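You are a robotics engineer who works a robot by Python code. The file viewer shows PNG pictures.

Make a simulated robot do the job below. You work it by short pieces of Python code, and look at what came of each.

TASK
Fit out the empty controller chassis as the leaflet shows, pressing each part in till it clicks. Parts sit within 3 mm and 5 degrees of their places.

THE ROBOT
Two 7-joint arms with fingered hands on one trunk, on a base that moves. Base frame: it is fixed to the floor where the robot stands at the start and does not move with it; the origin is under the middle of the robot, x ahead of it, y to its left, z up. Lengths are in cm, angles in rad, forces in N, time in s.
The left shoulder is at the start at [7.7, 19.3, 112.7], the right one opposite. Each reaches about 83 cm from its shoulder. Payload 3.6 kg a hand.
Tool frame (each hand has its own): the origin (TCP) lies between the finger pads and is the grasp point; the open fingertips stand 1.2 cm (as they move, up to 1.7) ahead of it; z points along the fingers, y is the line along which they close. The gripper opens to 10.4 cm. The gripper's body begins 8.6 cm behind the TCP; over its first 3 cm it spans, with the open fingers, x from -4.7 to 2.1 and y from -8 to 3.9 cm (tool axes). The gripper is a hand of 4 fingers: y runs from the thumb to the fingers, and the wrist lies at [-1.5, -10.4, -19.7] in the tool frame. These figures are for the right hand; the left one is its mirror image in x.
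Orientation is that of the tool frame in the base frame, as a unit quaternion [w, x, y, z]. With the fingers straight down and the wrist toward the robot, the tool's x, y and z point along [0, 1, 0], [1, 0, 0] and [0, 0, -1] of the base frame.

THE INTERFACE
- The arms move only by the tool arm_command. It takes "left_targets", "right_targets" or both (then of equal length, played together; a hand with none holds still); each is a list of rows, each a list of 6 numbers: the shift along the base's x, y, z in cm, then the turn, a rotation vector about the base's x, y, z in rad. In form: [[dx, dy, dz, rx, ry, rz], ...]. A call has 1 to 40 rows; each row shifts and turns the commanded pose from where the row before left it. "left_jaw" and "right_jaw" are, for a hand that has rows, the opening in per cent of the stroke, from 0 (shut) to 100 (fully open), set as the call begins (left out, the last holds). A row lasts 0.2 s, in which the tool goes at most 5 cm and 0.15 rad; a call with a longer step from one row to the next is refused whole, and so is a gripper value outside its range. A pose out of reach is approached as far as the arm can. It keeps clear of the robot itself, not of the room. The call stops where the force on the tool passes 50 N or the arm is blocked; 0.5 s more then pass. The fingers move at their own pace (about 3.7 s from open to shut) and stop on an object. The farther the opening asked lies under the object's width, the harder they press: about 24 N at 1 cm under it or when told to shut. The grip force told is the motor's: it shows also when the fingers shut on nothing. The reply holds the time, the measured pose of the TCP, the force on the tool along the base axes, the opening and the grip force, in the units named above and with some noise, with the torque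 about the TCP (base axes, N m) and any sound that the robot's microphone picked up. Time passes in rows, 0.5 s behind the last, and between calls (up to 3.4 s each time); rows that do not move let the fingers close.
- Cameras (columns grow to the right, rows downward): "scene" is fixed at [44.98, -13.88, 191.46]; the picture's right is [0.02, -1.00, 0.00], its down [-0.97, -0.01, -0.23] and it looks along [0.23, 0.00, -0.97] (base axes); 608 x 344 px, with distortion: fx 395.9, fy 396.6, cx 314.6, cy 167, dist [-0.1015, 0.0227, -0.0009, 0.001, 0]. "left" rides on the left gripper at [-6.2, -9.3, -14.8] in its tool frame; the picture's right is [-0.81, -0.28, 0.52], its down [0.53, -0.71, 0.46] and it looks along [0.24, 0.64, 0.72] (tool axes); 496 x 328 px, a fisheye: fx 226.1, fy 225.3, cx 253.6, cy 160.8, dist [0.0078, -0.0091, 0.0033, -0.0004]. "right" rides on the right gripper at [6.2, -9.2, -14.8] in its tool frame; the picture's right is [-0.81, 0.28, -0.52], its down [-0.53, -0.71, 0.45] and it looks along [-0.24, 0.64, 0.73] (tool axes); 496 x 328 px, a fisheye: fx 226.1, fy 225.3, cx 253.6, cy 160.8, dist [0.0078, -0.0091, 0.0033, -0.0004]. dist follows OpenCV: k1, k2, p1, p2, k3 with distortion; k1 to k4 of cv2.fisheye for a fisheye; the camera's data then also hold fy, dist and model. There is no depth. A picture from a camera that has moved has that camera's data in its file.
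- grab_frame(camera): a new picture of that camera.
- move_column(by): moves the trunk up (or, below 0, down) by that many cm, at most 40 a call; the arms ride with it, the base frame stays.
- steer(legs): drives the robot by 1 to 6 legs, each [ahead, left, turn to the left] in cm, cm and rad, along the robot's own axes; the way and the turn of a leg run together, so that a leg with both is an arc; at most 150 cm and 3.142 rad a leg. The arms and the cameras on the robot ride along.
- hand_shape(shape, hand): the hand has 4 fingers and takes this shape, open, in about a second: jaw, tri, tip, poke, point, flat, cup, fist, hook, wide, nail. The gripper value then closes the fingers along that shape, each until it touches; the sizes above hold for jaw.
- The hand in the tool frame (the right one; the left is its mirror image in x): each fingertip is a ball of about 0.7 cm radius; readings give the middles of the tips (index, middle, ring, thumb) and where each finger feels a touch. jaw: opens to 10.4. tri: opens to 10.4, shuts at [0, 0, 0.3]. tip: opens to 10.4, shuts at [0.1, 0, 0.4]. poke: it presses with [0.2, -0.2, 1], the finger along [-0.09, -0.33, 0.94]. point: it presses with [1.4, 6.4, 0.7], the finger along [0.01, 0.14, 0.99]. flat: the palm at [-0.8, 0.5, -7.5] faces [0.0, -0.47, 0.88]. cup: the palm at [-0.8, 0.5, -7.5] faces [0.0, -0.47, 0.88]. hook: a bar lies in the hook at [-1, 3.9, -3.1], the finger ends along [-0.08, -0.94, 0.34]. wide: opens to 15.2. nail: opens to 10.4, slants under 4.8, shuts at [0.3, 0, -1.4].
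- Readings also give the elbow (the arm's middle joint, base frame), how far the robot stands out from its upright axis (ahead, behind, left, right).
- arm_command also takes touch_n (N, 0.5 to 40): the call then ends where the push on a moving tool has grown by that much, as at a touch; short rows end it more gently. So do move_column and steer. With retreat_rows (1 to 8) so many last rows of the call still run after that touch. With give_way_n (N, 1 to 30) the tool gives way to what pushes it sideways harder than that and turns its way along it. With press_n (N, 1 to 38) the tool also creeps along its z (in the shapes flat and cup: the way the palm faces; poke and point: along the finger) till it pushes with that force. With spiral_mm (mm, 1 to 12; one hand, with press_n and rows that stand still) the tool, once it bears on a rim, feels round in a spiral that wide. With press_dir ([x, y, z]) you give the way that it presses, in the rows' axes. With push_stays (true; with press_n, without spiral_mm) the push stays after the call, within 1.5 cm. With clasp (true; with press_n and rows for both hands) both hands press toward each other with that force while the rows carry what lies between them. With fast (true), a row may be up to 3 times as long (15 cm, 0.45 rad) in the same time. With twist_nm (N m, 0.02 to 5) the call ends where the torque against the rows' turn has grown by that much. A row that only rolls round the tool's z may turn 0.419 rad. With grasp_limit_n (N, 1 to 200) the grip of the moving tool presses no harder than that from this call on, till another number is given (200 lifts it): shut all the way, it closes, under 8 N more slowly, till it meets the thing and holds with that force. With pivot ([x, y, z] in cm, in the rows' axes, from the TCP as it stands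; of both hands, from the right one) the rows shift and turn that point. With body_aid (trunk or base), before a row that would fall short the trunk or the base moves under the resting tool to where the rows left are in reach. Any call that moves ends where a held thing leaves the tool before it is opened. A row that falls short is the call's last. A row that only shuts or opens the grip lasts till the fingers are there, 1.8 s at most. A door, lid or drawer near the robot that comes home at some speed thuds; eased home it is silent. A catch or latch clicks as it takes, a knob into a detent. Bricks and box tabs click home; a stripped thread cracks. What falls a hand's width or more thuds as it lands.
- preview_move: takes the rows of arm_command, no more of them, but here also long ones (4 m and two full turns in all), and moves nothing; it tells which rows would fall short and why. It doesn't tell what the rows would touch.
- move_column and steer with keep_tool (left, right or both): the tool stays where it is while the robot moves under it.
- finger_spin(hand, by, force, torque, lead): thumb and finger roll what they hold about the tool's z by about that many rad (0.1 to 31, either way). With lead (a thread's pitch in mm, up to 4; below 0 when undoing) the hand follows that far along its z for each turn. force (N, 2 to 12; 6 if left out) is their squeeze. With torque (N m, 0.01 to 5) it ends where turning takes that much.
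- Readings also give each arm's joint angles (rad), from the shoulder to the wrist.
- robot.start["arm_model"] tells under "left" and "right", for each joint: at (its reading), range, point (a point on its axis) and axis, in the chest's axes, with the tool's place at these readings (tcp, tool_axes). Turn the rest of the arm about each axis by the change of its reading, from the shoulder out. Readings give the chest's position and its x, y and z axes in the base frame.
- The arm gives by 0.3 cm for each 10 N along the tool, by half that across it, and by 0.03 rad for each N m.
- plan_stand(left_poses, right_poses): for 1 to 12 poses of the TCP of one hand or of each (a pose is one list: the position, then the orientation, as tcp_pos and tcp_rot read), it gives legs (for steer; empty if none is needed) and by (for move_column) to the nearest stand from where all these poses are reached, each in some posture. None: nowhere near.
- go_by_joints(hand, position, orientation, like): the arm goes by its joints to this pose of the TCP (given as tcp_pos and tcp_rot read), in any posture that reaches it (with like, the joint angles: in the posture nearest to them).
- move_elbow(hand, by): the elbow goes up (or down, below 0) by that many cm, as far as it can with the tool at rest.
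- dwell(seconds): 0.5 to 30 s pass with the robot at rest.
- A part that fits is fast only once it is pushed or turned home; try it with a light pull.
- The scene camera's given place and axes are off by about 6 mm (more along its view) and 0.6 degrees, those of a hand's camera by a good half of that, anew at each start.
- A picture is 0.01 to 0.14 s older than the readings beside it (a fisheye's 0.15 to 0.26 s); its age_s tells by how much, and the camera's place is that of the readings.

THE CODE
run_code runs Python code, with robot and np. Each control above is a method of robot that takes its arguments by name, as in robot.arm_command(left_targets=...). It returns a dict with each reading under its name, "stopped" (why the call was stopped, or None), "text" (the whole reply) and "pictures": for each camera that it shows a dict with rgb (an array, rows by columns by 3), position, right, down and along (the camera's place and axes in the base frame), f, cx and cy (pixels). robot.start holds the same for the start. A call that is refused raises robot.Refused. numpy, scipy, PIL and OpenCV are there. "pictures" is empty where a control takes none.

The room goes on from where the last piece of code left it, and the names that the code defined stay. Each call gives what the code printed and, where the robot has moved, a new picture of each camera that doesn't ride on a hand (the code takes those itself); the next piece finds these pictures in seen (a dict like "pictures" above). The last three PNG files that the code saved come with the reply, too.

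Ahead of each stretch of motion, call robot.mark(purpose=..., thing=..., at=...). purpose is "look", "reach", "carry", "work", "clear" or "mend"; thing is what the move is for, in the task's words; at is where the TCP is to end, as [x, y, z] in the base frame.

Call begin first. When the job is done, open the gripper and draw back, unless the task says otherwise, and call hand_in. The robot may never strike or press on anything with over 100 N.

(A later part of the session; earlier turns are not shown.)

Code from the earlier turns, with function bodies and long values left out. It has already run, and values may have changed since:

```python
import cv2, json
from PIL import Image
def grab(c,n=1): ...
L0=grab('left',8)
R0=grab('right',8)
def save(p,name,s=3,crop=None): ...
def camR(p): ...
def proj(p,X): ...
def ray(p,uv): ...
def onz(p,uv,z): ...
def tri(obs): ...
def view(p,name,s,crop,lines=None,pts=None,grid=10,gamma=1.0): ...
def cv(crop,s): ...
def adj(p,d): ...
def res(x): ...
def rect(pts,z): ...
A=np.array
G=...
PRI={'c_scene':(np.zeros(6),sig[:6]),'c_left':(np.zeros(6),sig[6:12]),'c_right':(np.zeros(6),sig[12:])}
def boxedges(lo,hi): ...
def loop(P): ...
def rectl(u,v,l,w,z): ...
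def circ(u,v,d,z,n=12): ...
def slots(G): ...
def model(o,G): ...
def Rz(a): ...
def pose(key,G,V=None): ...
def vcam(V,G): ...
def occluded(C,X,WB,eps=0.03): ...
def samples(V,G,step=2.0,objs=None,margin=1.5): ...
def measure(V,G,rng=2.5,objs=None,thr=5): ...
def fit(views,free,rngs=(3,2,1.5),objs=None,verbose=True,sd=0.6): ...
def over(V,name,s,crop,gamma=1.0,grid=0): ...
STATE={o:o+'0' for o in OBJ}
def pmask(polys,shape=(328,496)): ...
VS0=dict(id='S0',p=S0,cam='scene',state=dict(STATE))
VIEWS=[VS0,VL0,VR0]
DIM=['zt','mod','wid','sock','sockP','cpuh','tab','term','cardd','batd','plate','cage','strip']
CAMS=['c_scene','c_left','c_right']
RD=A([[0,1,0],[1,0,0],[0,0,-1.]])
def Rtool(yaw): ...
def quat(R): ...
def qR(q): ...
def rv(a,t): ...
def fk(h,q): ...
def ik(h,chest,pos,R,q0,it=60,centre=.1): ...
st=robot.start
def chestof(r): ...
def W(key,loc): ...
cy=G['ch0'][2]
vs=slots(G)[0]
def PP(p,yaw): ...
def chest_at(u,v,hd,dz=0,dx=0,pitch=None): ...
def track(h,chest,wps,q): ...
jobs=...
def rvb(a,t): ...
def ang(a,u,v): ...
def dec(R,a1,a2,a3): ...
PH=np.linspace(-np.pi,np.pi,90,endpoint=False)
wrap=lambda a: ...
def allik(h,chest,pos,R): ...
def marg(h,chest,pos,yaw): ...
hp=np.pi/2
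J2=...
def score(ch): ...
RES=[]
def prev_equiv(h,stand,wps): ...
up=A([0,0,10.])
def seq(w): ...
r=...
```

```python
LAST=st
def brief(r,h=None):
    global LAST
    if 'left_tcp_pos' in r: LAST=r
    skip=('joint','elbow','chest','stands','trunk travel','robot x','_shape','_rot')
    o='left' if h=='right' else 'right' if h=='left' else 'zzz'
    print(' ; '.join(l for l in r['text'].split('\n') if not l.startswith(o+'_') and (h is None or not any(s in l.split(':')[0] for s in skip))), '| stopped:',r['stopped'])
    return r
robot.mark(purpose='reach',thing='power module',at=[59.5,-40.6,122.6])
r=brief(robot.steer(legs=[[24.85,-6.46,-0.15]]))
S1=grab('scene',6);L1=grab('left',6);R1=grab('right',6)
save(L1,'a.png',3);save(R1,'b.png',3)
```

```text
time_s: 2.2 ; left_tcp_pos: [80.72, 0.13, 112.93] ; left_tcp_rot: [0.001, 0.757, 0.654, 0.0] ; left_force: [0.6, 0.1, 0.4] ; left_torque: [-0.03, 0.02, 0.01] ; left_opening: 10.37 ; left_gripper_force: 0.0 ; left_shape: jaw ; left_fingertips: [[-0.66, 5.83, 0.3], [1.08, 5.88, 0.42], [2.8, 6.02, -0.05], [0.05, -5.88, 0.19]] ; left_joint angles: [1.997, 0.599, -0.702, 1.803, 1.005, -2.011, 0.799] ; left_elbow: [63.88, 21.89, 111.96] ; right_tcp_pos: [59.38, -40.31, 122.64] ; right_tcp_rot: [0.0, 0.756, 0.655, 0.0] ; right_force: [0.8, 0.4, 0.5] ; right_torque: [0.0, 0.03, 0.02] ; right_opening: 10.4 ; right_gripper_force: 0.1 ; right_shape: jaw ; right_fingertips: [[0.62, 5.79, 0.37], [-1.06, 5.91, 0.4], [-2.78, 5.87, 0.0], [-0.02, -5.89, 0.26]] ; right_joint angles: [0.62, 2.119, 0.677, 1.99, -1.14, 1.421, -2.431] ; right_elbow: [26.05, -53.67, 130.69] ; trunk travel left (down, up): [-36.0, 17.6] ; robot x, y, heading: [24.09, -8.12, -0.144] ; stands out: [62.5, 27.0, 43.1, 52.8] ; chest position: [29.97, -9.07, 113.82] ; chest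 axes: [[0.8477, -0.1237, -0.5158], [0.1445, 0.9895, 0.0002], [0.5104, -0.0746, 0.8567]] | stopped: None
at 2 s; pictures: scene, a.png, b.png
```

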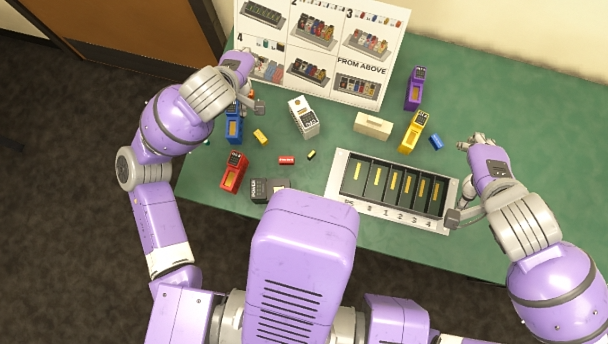

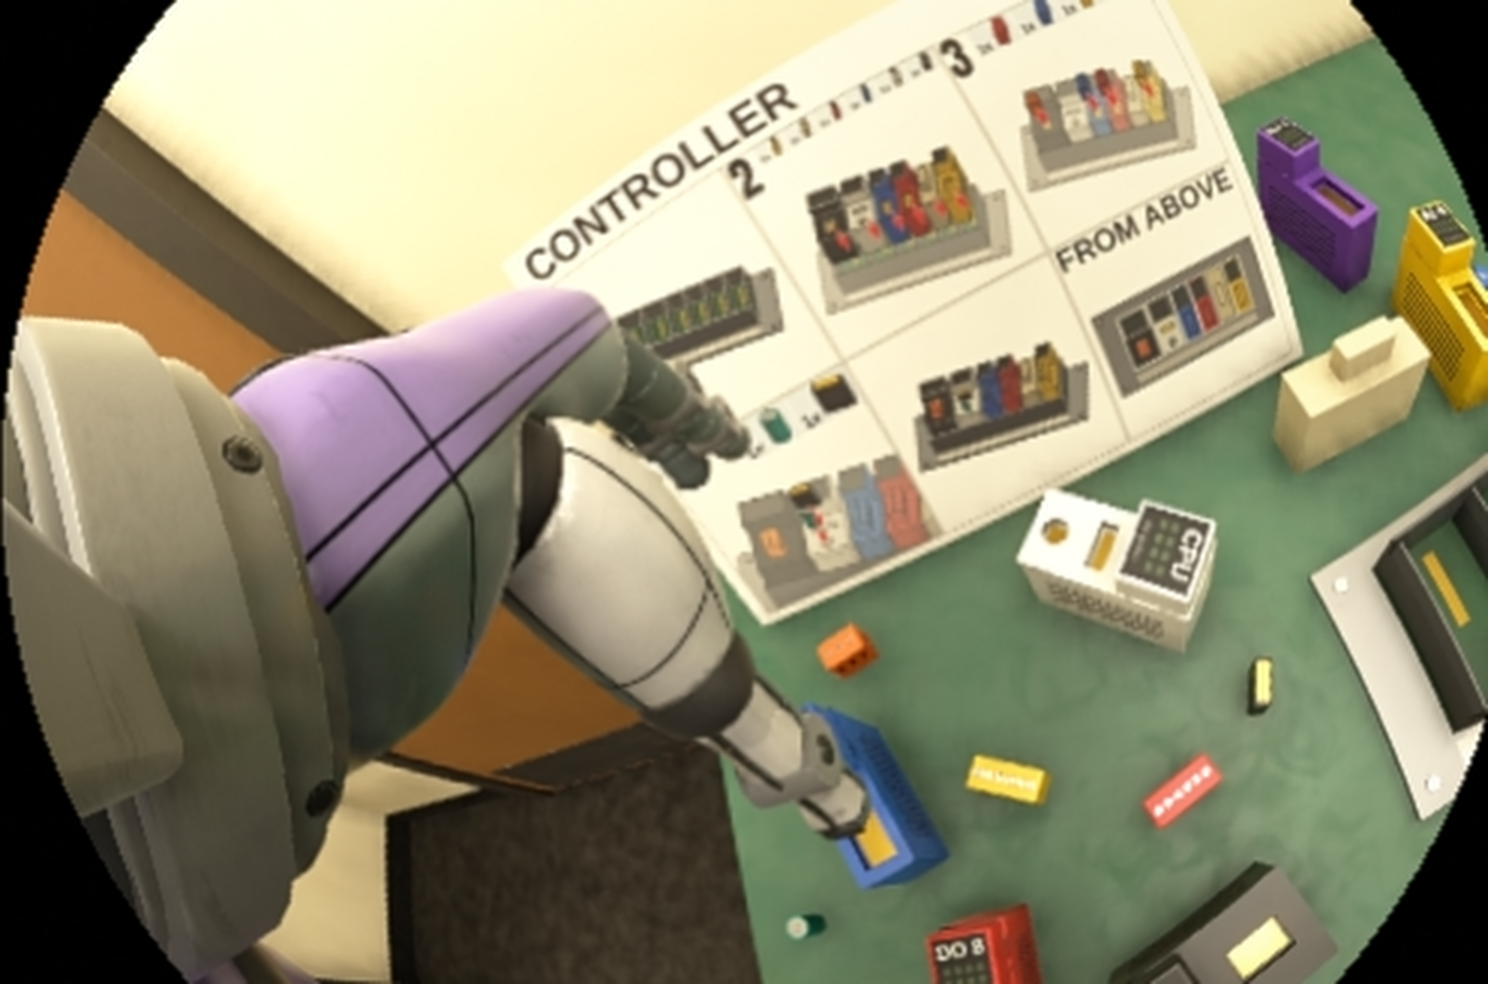

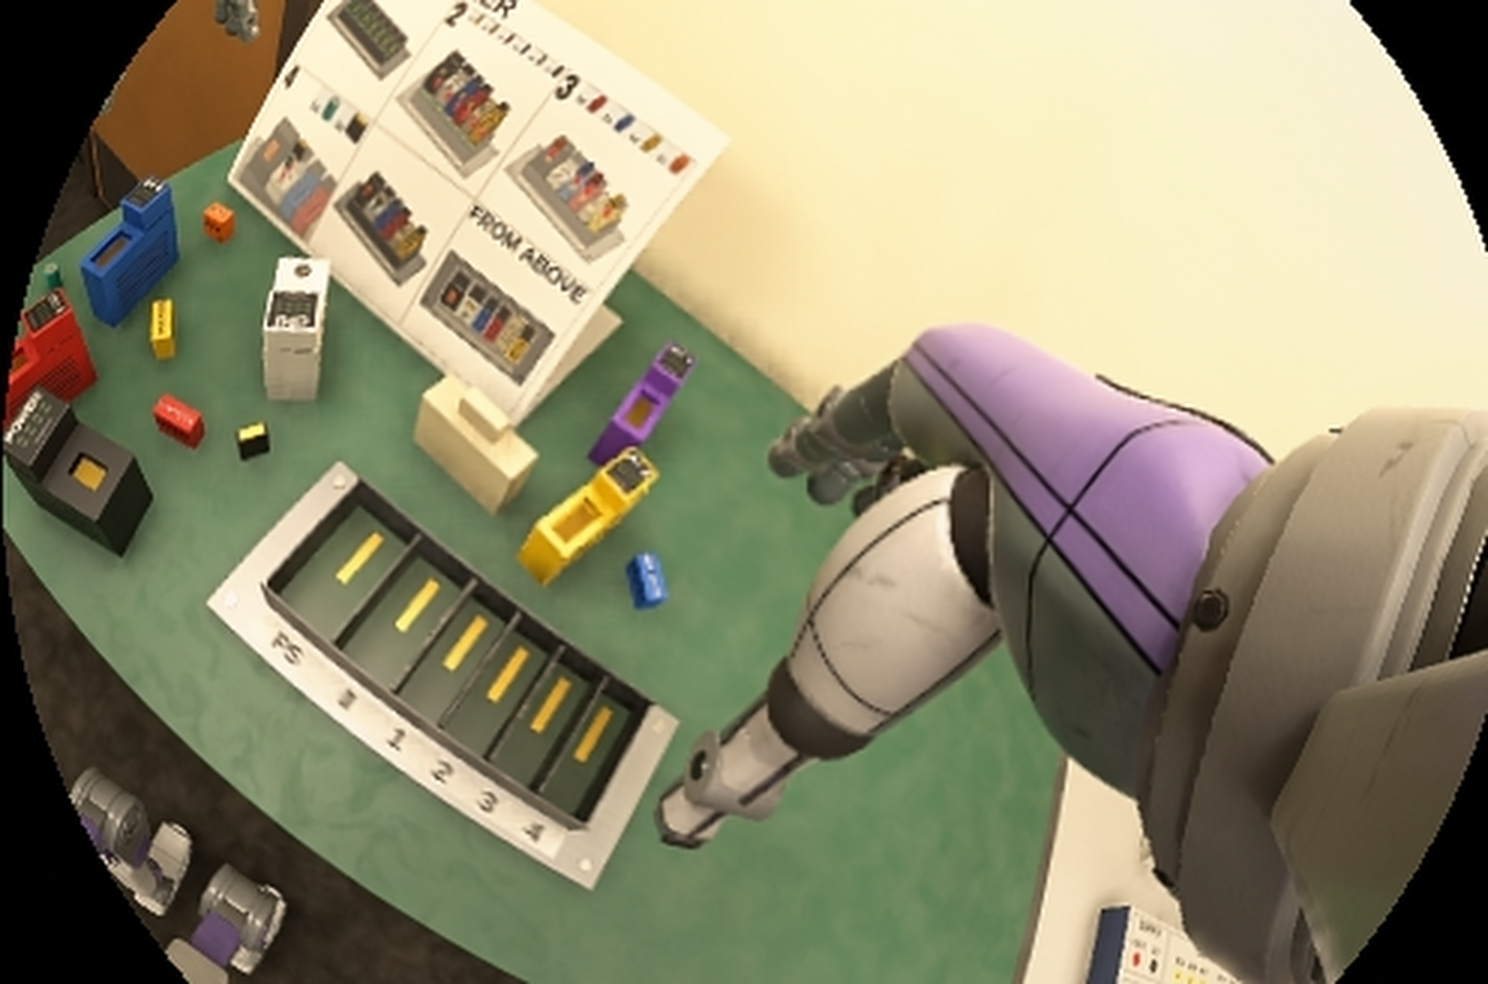

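```python
def toolpose(r,h): return qR(A(r[h+'_tcp_rot'])),A(r[h+'_tcp_pos'],float)
MOUNT={}
for h,ps in(('left',[(L0,st),(L1,LAST)]),('right',[(R0,st),(R1,LAST)])):
    ms=[]
    for p,r in ps:
        R,t=toolpose(r,h);ms.append((R.T@camR(p).T,(p['position']-t)@R));print(h,ms[-1][1],ms[-1][0].T.ravel())
    U,_,Vt=np.linalg.svd(np.mean([m[0] for m in ms],0));MOUNT[h]=(U@Vt,np.mean([m[1] for m in ms],0))
def handmask(h,r):
    body=A([(296,128),(304,108),(325,104),(365,120),(430,138),(496,130),(496,328),(395,328),(376,268),(345,245),(328,216),(285,256),(264,252),(252,228),(266,188),(298,155)],float)
    fl=(lambda P:np.c_[507.2-P[:,0],P[:,1]-6]) if h=='left' else (lambda P:P)
    m=np.zeros((328,496),np.uint8);cv2.fillPoly(m,[fl(body).astype(np.int32)],1)
    Rm,tm=MOUNT[h];p=adj(dict(L0,position=tm,right=Rm[:,0],down=Rm[:,1],along=Rm[:,2]),G['c_'+h])
    T=A(r[h+'_fingertips']);uv=proj(p,T);b=fl(A([(308,128),(312,135),(315,145),(298,196)],float))
    for i in range(4):
        for s in np.linspace(0,1,20):
            q=uv[i]*(1-s)+b[i]*s;rr=(11+30*s) if i==3 else (9+12*s+12*np.sin(np.pi*s))
            cv2.circle(m,(int(q[0]),int(q[1])),int(rr),1,-1)
    return cv2.dilate(m,np.ones((5,5),np.uint8))>0
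def mkview(id,cam,p,r=None,extra=None,skip=(),add=True):
    r=r or LAST;V=dict(id=id,p=p,cam=cam,state=dict(STATE),skip=skip,r=r,hand={})
    for h in('left','right'):
        R,t=toolpose(r,h)
        if h==cam:
            U,_,Vt=np.linalg.svd(camR(p).T);R=U@Vt@MOUNT[h][0].T;t=p['position']-R@MOUNT[h][1]
        V['hand'][h[0]]=(R@RD,t)
    m=handmask(cam,r) if cam!='scene' else np.zeros(p['rgb'].shape[:2],bool)
    if extra: m=m|pmask(extra,m.shape)
    V['mask']=m
    if cam!='scene':
        G['v_'+id]=np.zeros(6);PRI['v_'+id]=(np.zeros(6),A([.03]*3+[.0007]*3))
    if add: VIEWS[:]=[v for v in VIEWS if v['id']!=id]+[V]
    return V
VL1=mkview('L1','left',L1);VR1=mkview('R1','right',R1)
for i in('L0','R0'): G['v_'+i]=np.zeros(6);PRI['v_'+i]=PRI['v_L1']
vk=lambda vs_:['v_'+v['id'] for v in vs_]
fit(VIEWS,DIM+list(STATE.values())+CAMS+vk(VIEWS),rngs=(3,2,1.5))
over(VL1,'a.png',5,(250,30,496,328));over(VR1,'b.png',6,(0,50,250,300))
# rectified leaflet
Sx=vcam(VS0,G);a=A([94.9,9.0,89.6]);b=onz(Sx,[(378.5,111.5)],89.6)[0];c=A([99.37,-35.2,114.5])
gx,gy=np.meshgrid(np.linspace(0,1,1500),np.linspace(1,0,1050));X=a+gx[...,None]*(b-a)+gy[...,None]*(c-b)
uv=proj(vcam(VL1,G),X.reshape(-1,3)).reshape(1050,1500,2).astype(np.float32)
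Image.fromarray(cv2.remap(L1['rgb'],uv[...,0],uv[...,1],cv2.INTER_LANCZOS4)).save('c.png')
```

```text
left [ -6.14  -9.32 -14.86] [-0.81  -0.276  0.517  0.533 -0.713  0.455  0.243  0.644  0.725]
left [ -6.187  -9.291 -14.866] [-0.809 -0.275  0.519  0.534 -0.714  0.453  0.246  0.644  0.725]
right [  6.191  -9.069 -14.794] [-0.81   0.275 -0.518 -0.533 -0.714  0.454 -0.245  0.644  0.724]
right [  6.284  -9.199 -14.59 ] [-0.811  0.273 -0.518 -0.531 -0.715  0.455 -0.246  0.644  0.724]
S0 832 mad 0.16 | L0 727 mad 0.21 | R0 618 mad 0.15 | L1 935 mad 0.18 | R1 1136 mad 0.13 | 
zt [87.947] +- [0.163]
mod [9.497 6.445 8.647 3.766] +- [0.023 0.027 0.033 0.02 ]
wid [5.375 4.412 3.191] +- [0.021 0.021 0.014]
sock [-1.93   4.036  1.788] +- [0.031 0.056 0.033]
sockP [-2.008  2.516  1.883] +- [0.035 0.059 0.043]
cpuh [-3.513  1.408 -0.809  1.05   2.54 ] +- [0.039 0.047 0.031 0.053 0.111]
tab [3.882 1.331 8.792] +- [0.078 0.04  0.044]
term [3.915 1.751 2.551 2.721] +- [0.047 0.027 0.045 0.085]
cardd [2.34  0.806 2.848] +- [0.093 0.049 0.078]
batd [1.352 2.206] +- [0.051 0.107]
plate [-8.421  7.028 16.996  0.415] +- [0.023 0.028 0.031 0.038]
cage [5.302 4.992 0.289 0.284 0.337] +- [0.018 0.052 0.021 0.026 0.027]
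strip [1.805 4.563 0.861 1.515] +- [0.034 0.055 0.02  0.05 ]
ch0 [ 63.44  -34.608  -0.258] +- [0.099 0.099 0.002]
pw0 [61.844 -3.155  1.606] +- [0.103 0.104 0.004]
cpu0 [ 81.897 -11.126  -2.65 ] +- [0.109 0.106 0.004]
blu0 [79.964  7.387  0.   ] +- [0.117 0.117 0.005]
red0 [66.426  6.714 -0.334] +- [0.11  0.111 0.006]
yel0 [ 77.39  -39.769  -0.471] +- [0.107 0.106 0.006]
pur0 [ 89.91  -41.015  -0.191] +- [0.117 0.114 0.007]
blk0 [ 79.51  -29.304   1.234] +- [0.105 0.103 0.004]
tor0 [89.563  4.534  1.509] +- [0.127 0.126 0.051]
tye0 [76.889  0.508  0.695] +- [0.115 0.113 0.022]
tre0 [70.518 -6.549  1.577] +- [0.105 0.109 0.02 ]
tbl0 [ 75.957 -46.827   0.504] +- [0.124 0.116 0.04 ]
card0 [ 72.014 -13.141  -0.758] +- [0.11  0.108 0.043]
bat0 [75.747 15.425  0.002] +- [0.128 0.131 0.5  ]
c_scene [ 0.444 -0.282  0.245 -0.003  0.001  0.009] +- [0.23  0.24  0.18  0.002 0.002 0.001]
c_left [ 0.074  0.608  0.104 -0.001  0.002 -0.003] +- [0.122 0.12  0.132 0.001 0.001 0.001]
c_right [ 0.185 -0.086 -0.56  -0.007  0.003 -0.005] +- [0.12  0.122 0.13  0.001 0.001 0.001]
v_L0 [-0.004 -0.018  0.03   0.    -0.001 -0.   ] +- [0.027 0.028 0.028 0.001 0.001 0.001]
v_R0 [ 0.004  0.03   0.005 -0.001  0.    -0.001] +- [0.028 0.028 0.028 0.001 0.001 0.001]
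v_L1 [ 0.006  0.029 -0.028 -0.     0.001  0.   ] +- [0.027 0.027 0.028 0.001 0.001 0.001]
v_R1 [-0.    -0.031 -0.015  0.    -0.     0.001] +- [0.028 0.028 0.028 0.001 0.001 0.001]
at 2 s; pictures: a.png, b.png, c.png
```

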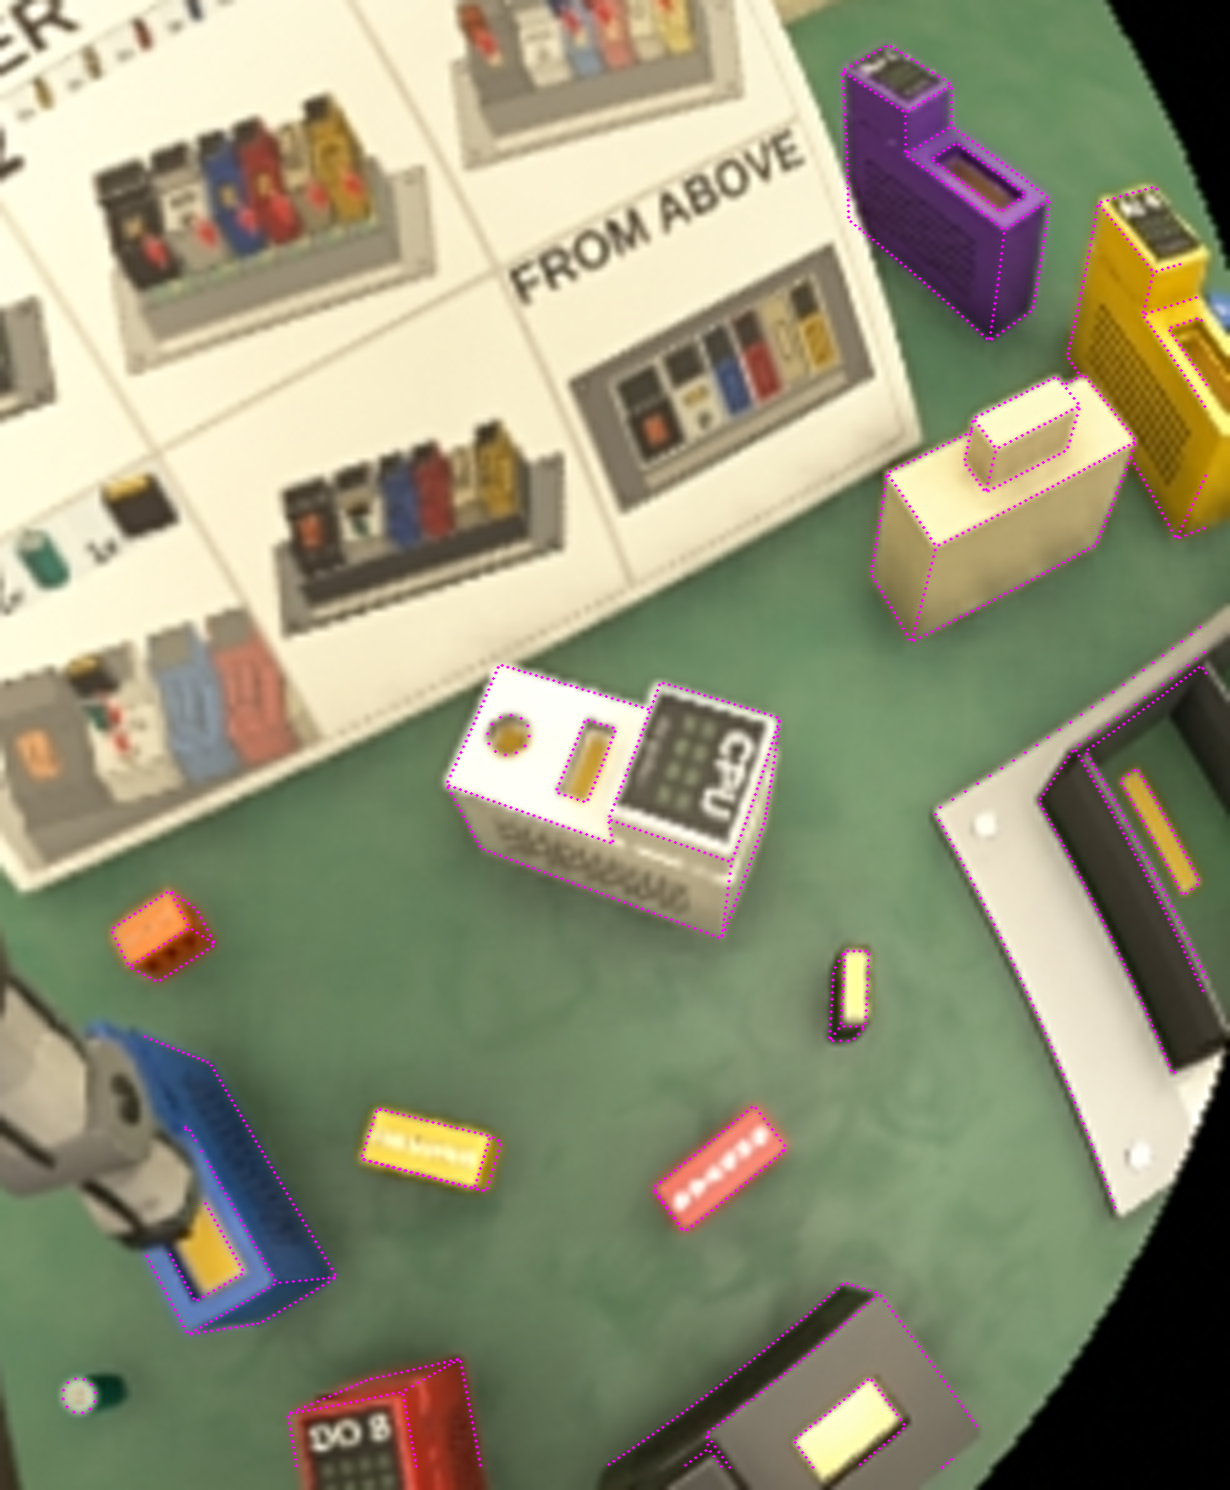

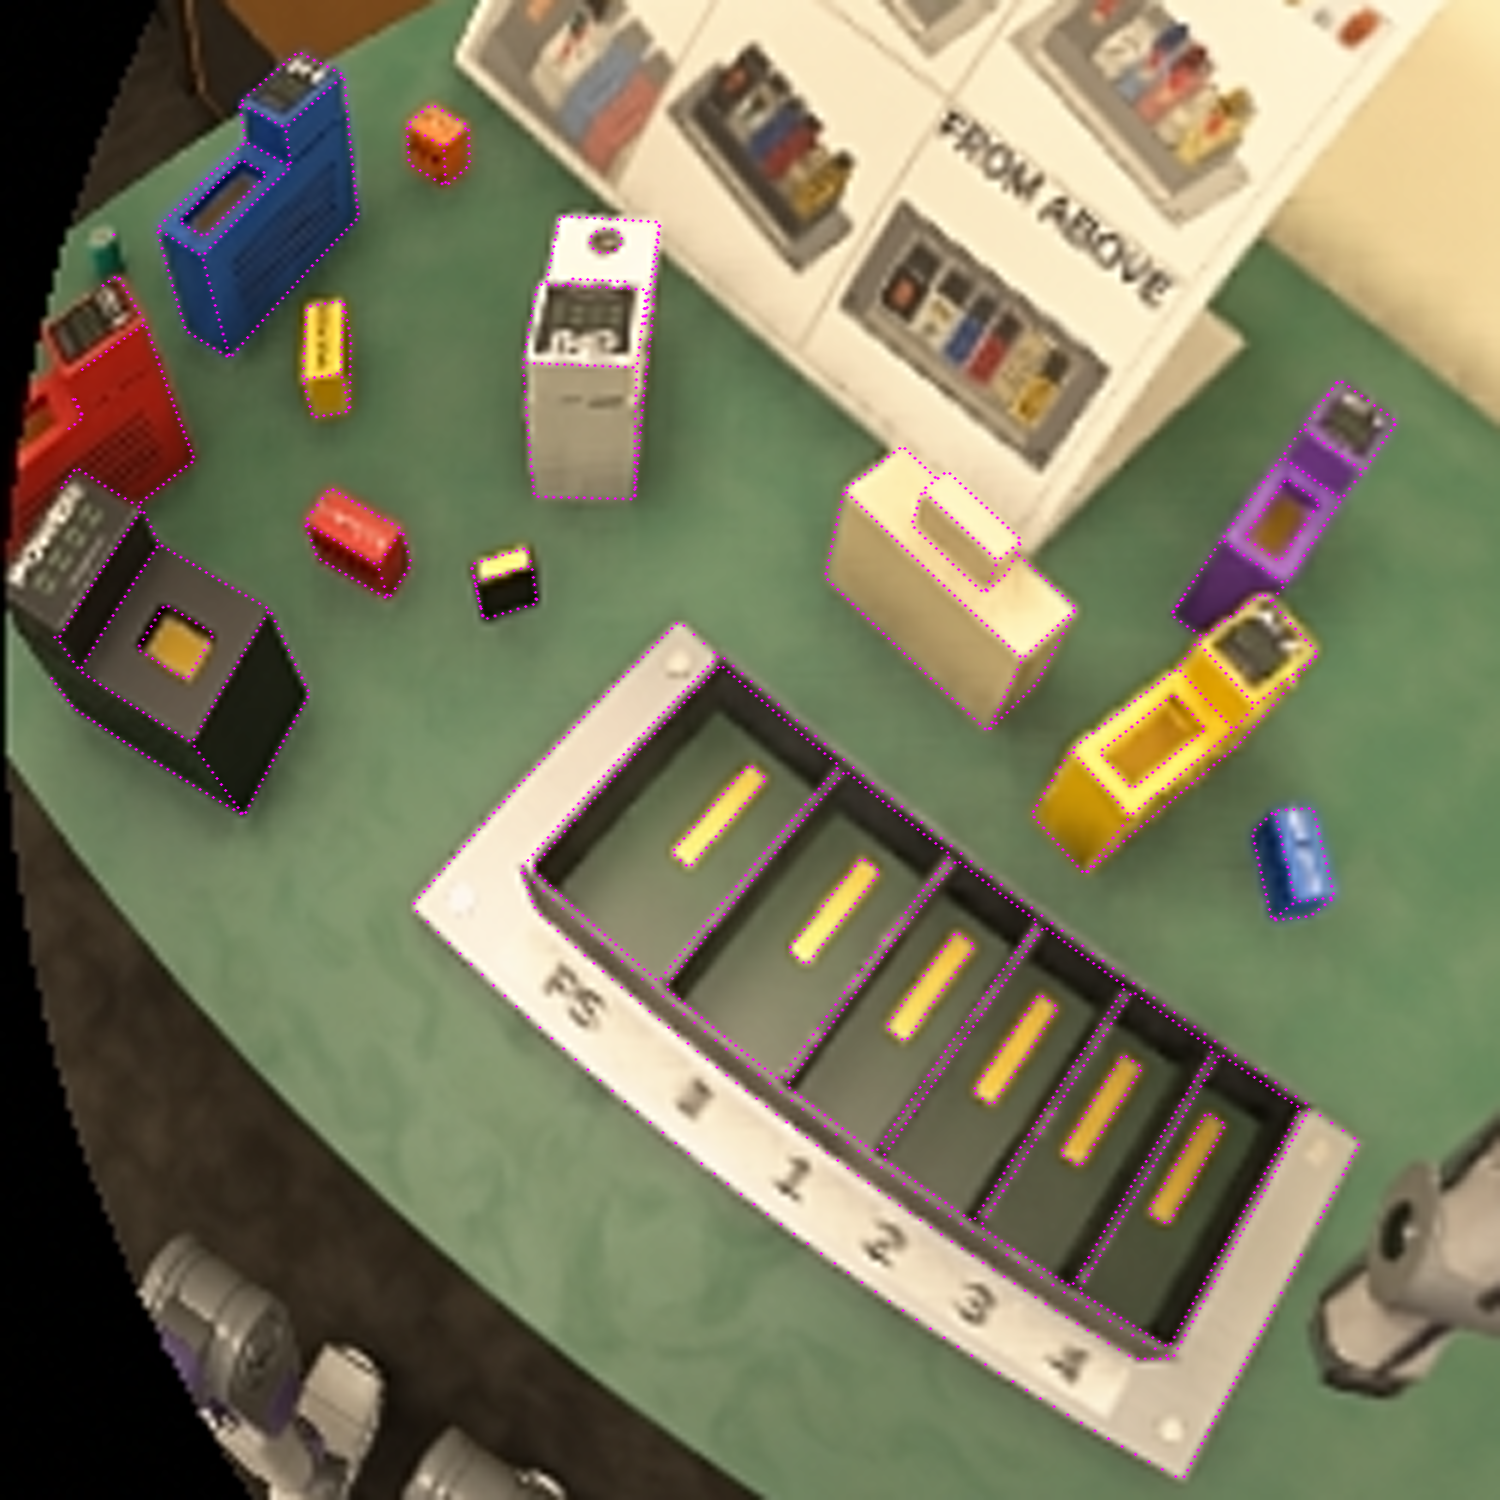

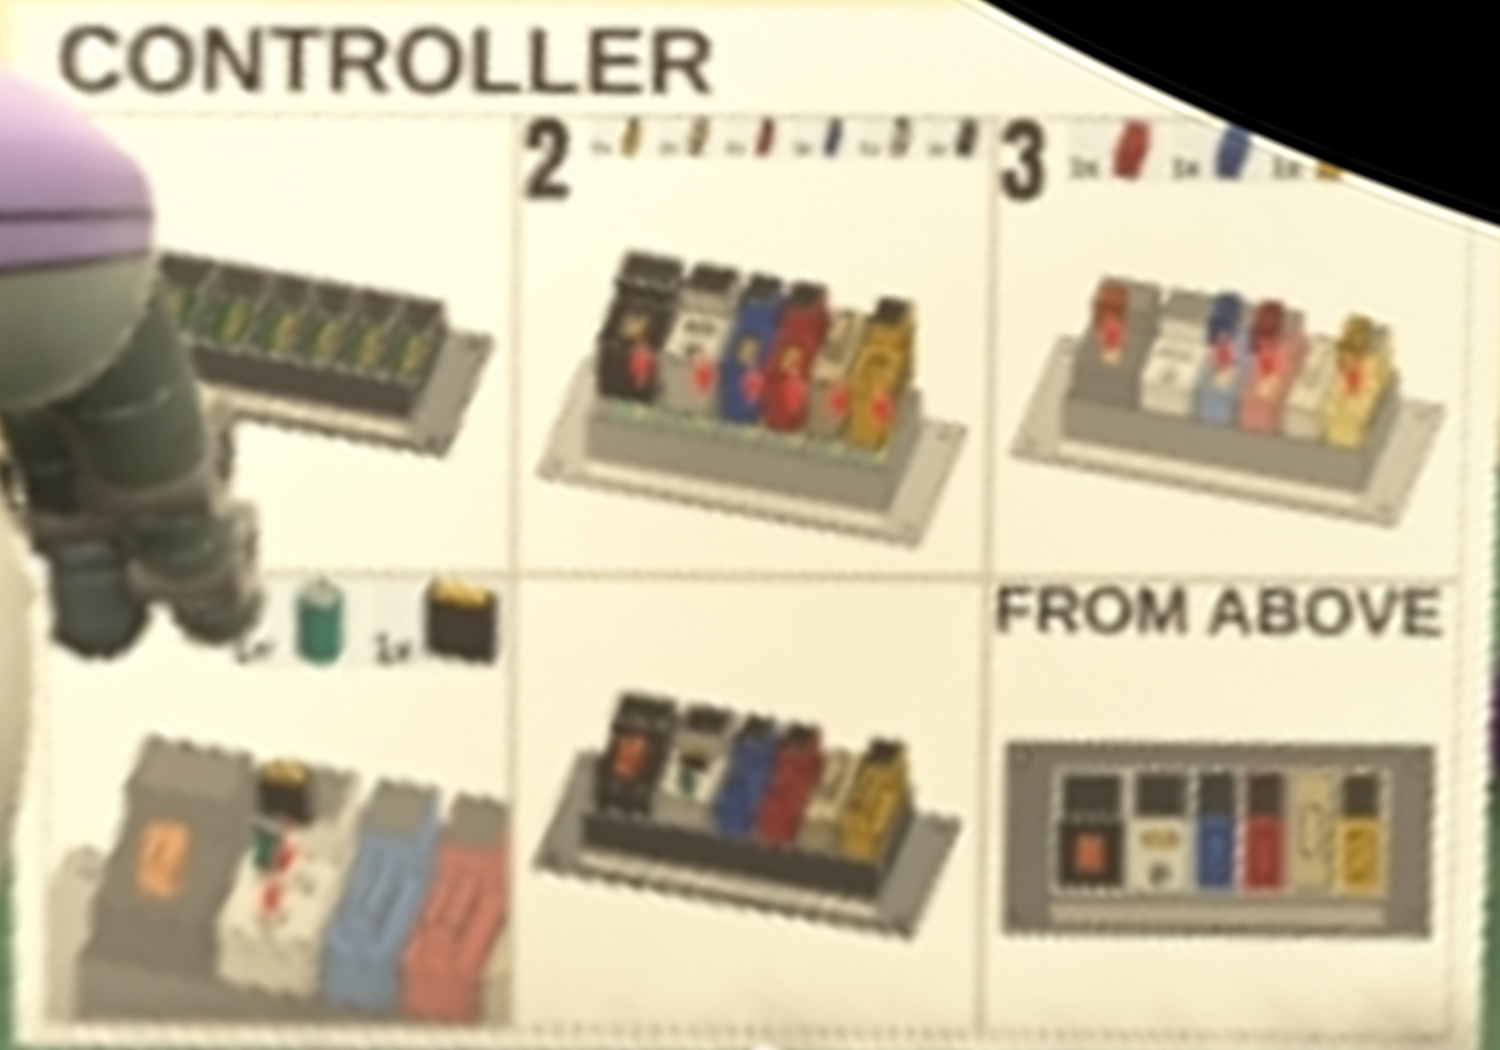

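```python
ps=[robot.grab_frame(camera='right')['pictures']['right'] for i in range(6)]
print(np.std([p['position'] for p in ps],0),np.std([p['along'] for p in ps],0))
CH=chestof(LAST)
tg=W('yel0',[2.85,0,8]);ty=G['yel0'][2];print(tg,ty)
Q,M,E=allik('right',CH,tg+[-2,0,12],Rtool(ty))
for i in range(45,75,3): print(round(PH[i],2),Q[0,i],M[0,i].round(2),E[i])
q1=Q[0,60];q0=A(LAST['right_joint angles'])
for s in np.linspace(0,1,11):
    R,t,P,_=fk('right',q0+(q1-q0)*s);print(CH[0]@t+CH[1],CH[0]@P[5]+CH[1],CH[0]@P[3]+CH[1])
for nm,(p,y) in {'yelS':jobs['yel'][1],'blk':jobs['blkC'][0],'blkS':jobs['blkC'][1],'pw':jobs['pw'][0],'pwS':jobs['pw'][1]}.items():
    Q,M,E=allik('right',CH,p,Rtool(y));ok=M[0]>0.02;print(nm,PH[ok].round(1))
```

```text
[0. 0. 0.] [0. 0. 0.]
[ 79.929 -41.063  95.947] -0.47137118495639185
0.0 [ 1.631  0.078  0.041  1.758 -0.178 -2.208  0.085] -0.2 [ 57.107 -35.081 100.946]
0.21 [ 1.635  0.233 -0.101  1.758  0.074 -2.217  0.293] -0.21 [ 55.932 -39.33  101.38 ]
0.42 [ 1.664  0.386 -0.25   1.758  0.321 -2.184  0.496] -0.18 [ 54.496 -43.318 102.663]
0.63 [ 1.72   0.533 -0.416  1.758  0.546 -2.114  0.677] -0.11 [ 52.86  -46.872 104.74 ]
0.84 [ 1.813  0.668 -0.609  1.758  0.745 -2.013  0.828] -0.01 [ 51.097 -49.836 107.519]
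1.05 [ 1.95   0.785 -0.842  1.758  0.917 -1.89   0.949] 0.12 [ 49.283 -52.08  110.879]
1.26 [ 2.141  0.871 -1.124  1.758  1.067 -1.75   1.043] 0.26 [ 47.498 -53.508 114.672]
1.47 [ 2.379  0.915 -1.45   1.758  1.201 -1.599  1.114] 0.41 [ 45.82  -54.055 118.735]
1.68 [ 2.633  0.907 -1.791  1.758  1.325 -1.44   1.164] 0.33 [ 44.321 -53.699 122.888]
1.88 [ 2.859  0.85  -2.107  1.758  1.446 -1.276  1.196] 0.11 [ 43.069 -52.454 126.95 ]
[ 59.379 -40.412 122.622] [ 48.82  -40.348 142.343] [ 26.036 -53.908 130.72 ]
[ 62.055 -36.039 127.155] [ 47.571 -45.923 141.044] [ 24.395 -55.981 126.909]
[ 63.526 -35.819 135.753] [ 47.017 -50.616 138.74 ] [ 23.887 -57.637 122.81 ]
[ 63.959 -41.505 144.089] [ 47.471 -54.144 135.79 ] [ 24.557 -58.833 118.732]
[ 64.79  -51.383 147.783] [ 49.063 -56.284 132.647] [ 26.359 -59.53  114.981]
[ 67.565 -61.162 144.97 ] [ 51.713 -56.883 129.777] [ 29.161 -59.693 111.843]
[ 72.443 -66.488 136.99 ] [ 55.15  -55.872 127.574] [ 32.754 -59.3   109.552]
[ 77.806 -65.304 126.996] [ 58.957 -53.276 126.289] [ 36.869 -58.336 108.272]
[ 81.297 -58.606 117.944] [ 62.652 -49.218 125.989] [ 41.202 -56.799 108.085]
[ 81.337 -49.428 111.454] [ 65.769 -43.914 126.546] [ 45.439 -54.704 108.985]
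[ 77.936 -41.057 107.944] [ 67.945 -37.662 127.671] [ 49.284 -52.08  110.878]
yelS [0.7 0.8 0.8 0.9 1.  1.  1.1 1.2 1.3 1.3 1.4 1.5]
blk [-0.3 -0.2 -0.1  0.6  0.7  0.8  0.8  0.9  1.   1.   1.1  1.2  1.3  1.3  1.4  1.5  1.5  1.6  1.7  1.7  1.8  1.9  2.   2.   2.1  2.2  2.2  2.3  2.4
  2.4]
blkS [-2.5 -2.4 -2.4 -2.3 -2.2 -2.2 -2.1 -2.  -2.   0.7  0.8  0.8  0.9  1.   1.   1.1  1.2  1.3  1.3  1.4  1.5  1.5  1.6  1.7]
pw [0.3 0.4 0.5 0.6 0.6 0.7 0.8 0.8 0.9 1.  1.  1.1 1.2 1.3 1.3 1.4 1.5 1.5 1.6 1.7 1.7 1.8 1.9 2.  2.  2.1 2.2 2.2 2.3 2.4]
pwS [1.2 1.3 1.3 1.4 1.5 1.5 1.6 1.7 1.7 1.8 1.9 2.  2.  2.1 2.2 2.2]
at 2 s; pictures: none, as the robot has not moved
```

```python
print(R1['position'],ps[0]['position'],R1['along'],ps[0]['along'])
def fl(v): return [round(float(x),4) for x in v]
p=tg+[0,0,8.5]
Q,M,E=allik('right',CH,p,Rtool(ty));print(Q[0,61],M[0,61])
robot.mark(purpose='reach',thing='yellow module',at=fl(tg))
r=brief(robot.hand_shape(shape='tri',hand='right'),'right')
r=brief(robot.go_by_joints(hand='right',position=fl(p),orientation=quat(Rtool(ty)),like=fl(Q[0,61])))
CMD={'right':[p.copy(),Rtool(ty)],'left':[A(LAST['left_tcp_pos']),qR(A(LAST['left_tcp_rot']))]}
R2=grab('right',4);save(R2,'a.png',3)
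print(R2['position'],p+Rtool(ty)@MOUNT['right'][1])
```

```text
[ 51.17 -32.78 137.23] [ 51.17 -32.78 137.23] [ 0.603 -0.335 -0.724] [ 0.603 -0.335 -0.724]
[ 1.926  0.792 -0.932  1.72   0.896 -1.775  0.972] 0.2325750741029995
time_s: 3.1 ; right_tcp_pos: [59.34, -40.3, 122.67] ; right_force: [-0.1, 0.0, 0.4] ; right_torque: [-0.03, 0.0, -0.02] ; right_opening: 10.18 ; right_gripper_force: 0.1 ; right_fingertips: [[0.8, 5.84, 0.29], [-0.87, 5.9, 0.32], [-2.53, -0.68, -5.24], [-0.02, -5.89, 0.26]] | stopped: None
time_s: 7.3 ; left_tcp_pos: [80.71, 0.2, 113.17] ; left_tcp_rot: [0.001, 0.757, 0.654, 0.0] ; left_force: [0.2, -0.3, -0.6] ; left_torque: [0.04, -0.01, 0.01] ; left_opening: 10.37 ; left_gripper_force: 0.1 ; left_shape: jaw ; left_fingertips: [[-0.66, 5.83, 0.3], [1.08, 5.88, 0.42], [2.8, 6.02, -0.05], [0.05, -5.88, 0.19]] ; left_joint angles: [1.998, 0.599, -0.702, 1.803, 1.007, -2.011, 0.799] ; left_elbow: [63.38, 22.05, 111.87] ; right_tcp_pos: [79.91, -41.17, 104.34] ; right_tcp_rot: [0.001, 0.853, 0.522, 0.002] ; right_force: [0.1, 0.5, 0.2] ; right_torque: [0.02, 0.01, 0.02] ; right_opening: 10.19 ; right_gripper_force: 0.0 ; right_shape: tri ; right_fingertips: [[0.8, 5.84, 0.29], [-0.87, 5.9, 0.32], [-2.53, -0.7, -5.49], [-0.01, -6.04, 0.21]] ; right_joint angles: [1.969, 0.815, -0.995, 1.721, 0.93, -1.74, 0.995] ; right_elbow: [48.61, -52.5, 110.65] ; trunk travel left (down, up): [-36.0, 17.6] ; robot x, y, heading: [24.13, -8.14, -0.144] ; stands out: [67.3, 27.1, 43.1, 48.1] ; chest position: [29.94, -9.07, 113.77] ; chest axes: [[0.8478, -0.1238, -0.5157], [0.1446, 0.9895, 0.0001], [0.5103, -0.0746, 0.8568]] | stopped: None
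[ 74.5  -31.32 119.05] [ 74.624 -31.358 119.139]
at 7 s; pictures: scene, a.png
```

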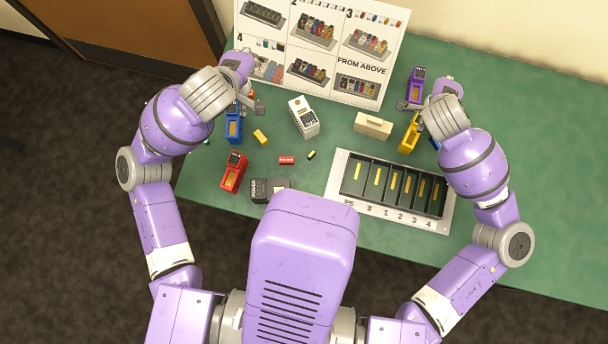

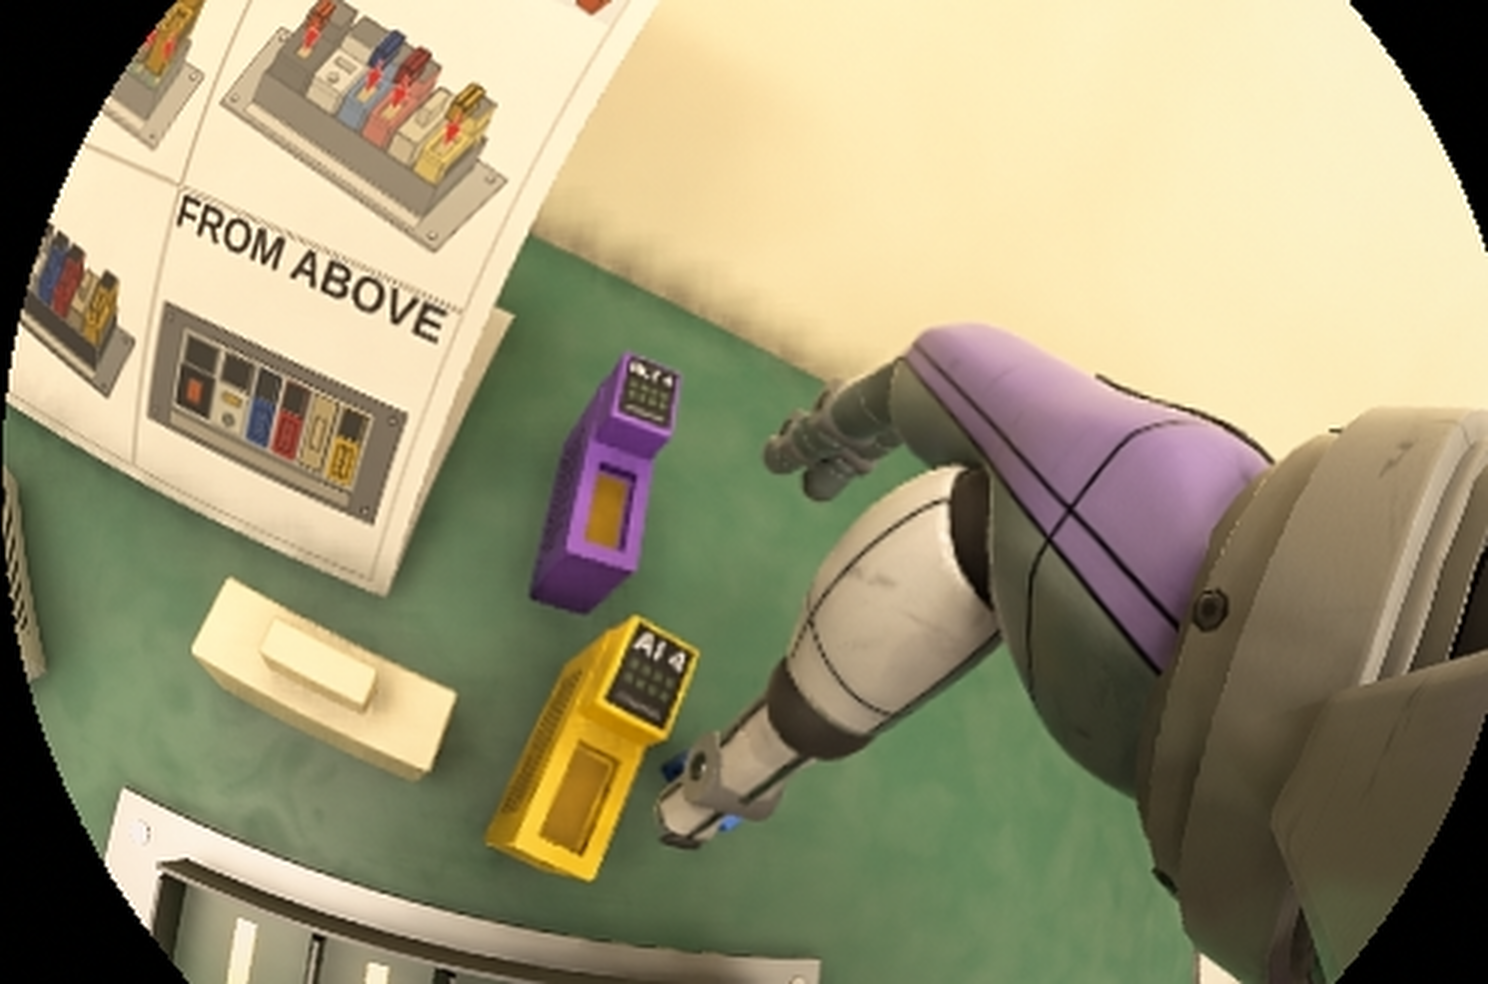

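```python
q=robot.grab_frame(camera='left')['pictures']['left'];print(q['position'],L1['position'],camR(q)-camR(L1))
VR2=mkview('R2','right',R2)
for i in('L0','R0'): PRI['v_'+i]=(np.zeros(6),A([.15]*3+[.002]*3))
ALL=lambda:DIM+sorted({k for V in VIEWS for k in V['state'].values()})+CAMS+vk(VIEWS)
fit(VIEWS,ALL(),rngs=(4,2,1.5))
over(VR2,'a.png',5,(20,100,300,328))
R_,t_=VR2['hand']['r'];view(vcam(VR2,G),'b.png',7,(200,120,320,300),pts=A(LAST['right_fingertips'])@(R_@RD).T+t_)
```

```text
[ 70.56  -4.62 127.84] [ 70.61  -4.62 127.79] [[ 0.    -0.     0.   ]
 [ 0.    -0.    -0.001]
 [ 0.    -0.     0.   ]]
S0 836 mad 0.16 | L0 725 mad 0.22 | R0 595 mad 0.16 | L1 940 mad 0.2 | R1 1105 mad 0.15 | R2 782 mad 0.18 | 
zt [88.307] +- [0.161]
mod [9.422 6.394 8.555 3.745] +- [0.022 0.026 0.031 0.017]
wid [5.313 4.374 3.151] +- [0.02 0.02 0.01]
sock [-1.933  4.025  1.825] +- [0.019 0.032 0.019]
sockP [-1.972  2.484  1.806] +- [0.036 0.061 0.047]
cpuh [-3.479  1.398 -0.797  1.04   2.514] +- [0.038 0.046 0.031 0.053 0.11 ]
tab [3.885 1.274 8.667] +- [0.067 0.019 0.042]
term [3.88  1.731 2.534 2.7  ] +- [0.046 0.028 0.044 0.085]
cardd [2.327 0.808 2.803] +- [0.091 0.05  0.078]
batd [1.338 2.206] +- [0.051 0.107]
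plate [-8.384  6.884 16.826  0.417] +- [0.019 0.017 0.028 0.035]
cage [5.284 4.821 0.242 0.261 0.363] +- [0.012 0.046 0.017 0.024 0.024]
strip [1.726 4.513 0.85  1.547] +- [0.025 0.048 0.018 0.045]
bat0 [75.797 15.08   0.001] +- [0.13  0.135 0.5  ]
blk0 [ 79.468 -29.267   1.228] +- [0.091 0.091 0.003]
blu0 [79.975  7.119  0.001] +- [0.115 0.117 0.005]
card0 [ 72.089 -13.223  -0.714] +- [0.104 0.103 0.048]
ch0 [ 63.591 -34.47   -0.26 ] +- [0.089 0.089 0.002]
cpu0 [ 81.857 -11.228  -2.653] +- [0.1   0.1   0.004]
pur0 [ 89.768 -40.92   -0.196] +- [0.098 0.095 0.004]
pw0 [61.997 -3.311  1.604] +- [0.103 0.105 0.004]
red0 [66.559  6.456 -0.333] +- [0.112 0.115 0.006]
tbl0 [ 75.94  -46.588   0.504] +- [0.107 0.098 0.04 ]
tor0 [89.491  4.286  1.508] +- [0.123 0.124 0.051]
tre0 [70.586 -6.687  1.577] +- [0.102 0.107 0.02 ]
tye0 [76.914  0.307  0.694] +- [0.112 0.112 0.023]
yel0 [ 77.311 -39.589  -0.465] +- [0.09  0.089 0.003]
c_scene [ 0.497 -0.184  0.899 -0.001  0.002  0.01 ] +- [0.227 0.235 0.183 0.002 0.002 0.002]
c_left [ 0.159  0.508  0.067  0.001  0.002 -0.002] +- [0.122 0.119 0.132 0.001 0.002 0.002]
c_right [ 0.005 -0.216 -0.363 -0.005  0.003 -0.004] +- [0.112 0.109 0.124 0.001 0.001 0.001]
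v_L0 [ 0.072 -0.262  0.244 -0.    -0.001 -0.   ] +- [0.067 0.069 0.069 0.001 0.001 0.001]
v_R0 [ 0.17   0.016  0.153 -0.001  0.001 -0.   ] +- [0.088 0.088 0.073 0.001 0.001 0.001]
v_L1 [ 0.     0.02  -0.009  0.     0.    -0.   ] +- [0.029 0.029 0.029 0.001 0.001 0.001]
v_R1 [ 0.019 -0.01  -0.042 -0.001  0.     0.001] +- [0.028 0.027 0.028 0.001 0.001 0.001]
v_R2 [-0.026  0.005  0.029  0.001 -0.    -0.002] +- [0.028 0.028 0.029 0.001 0.001 0.001]
at 7 s; pictures: a.png, b.png
```

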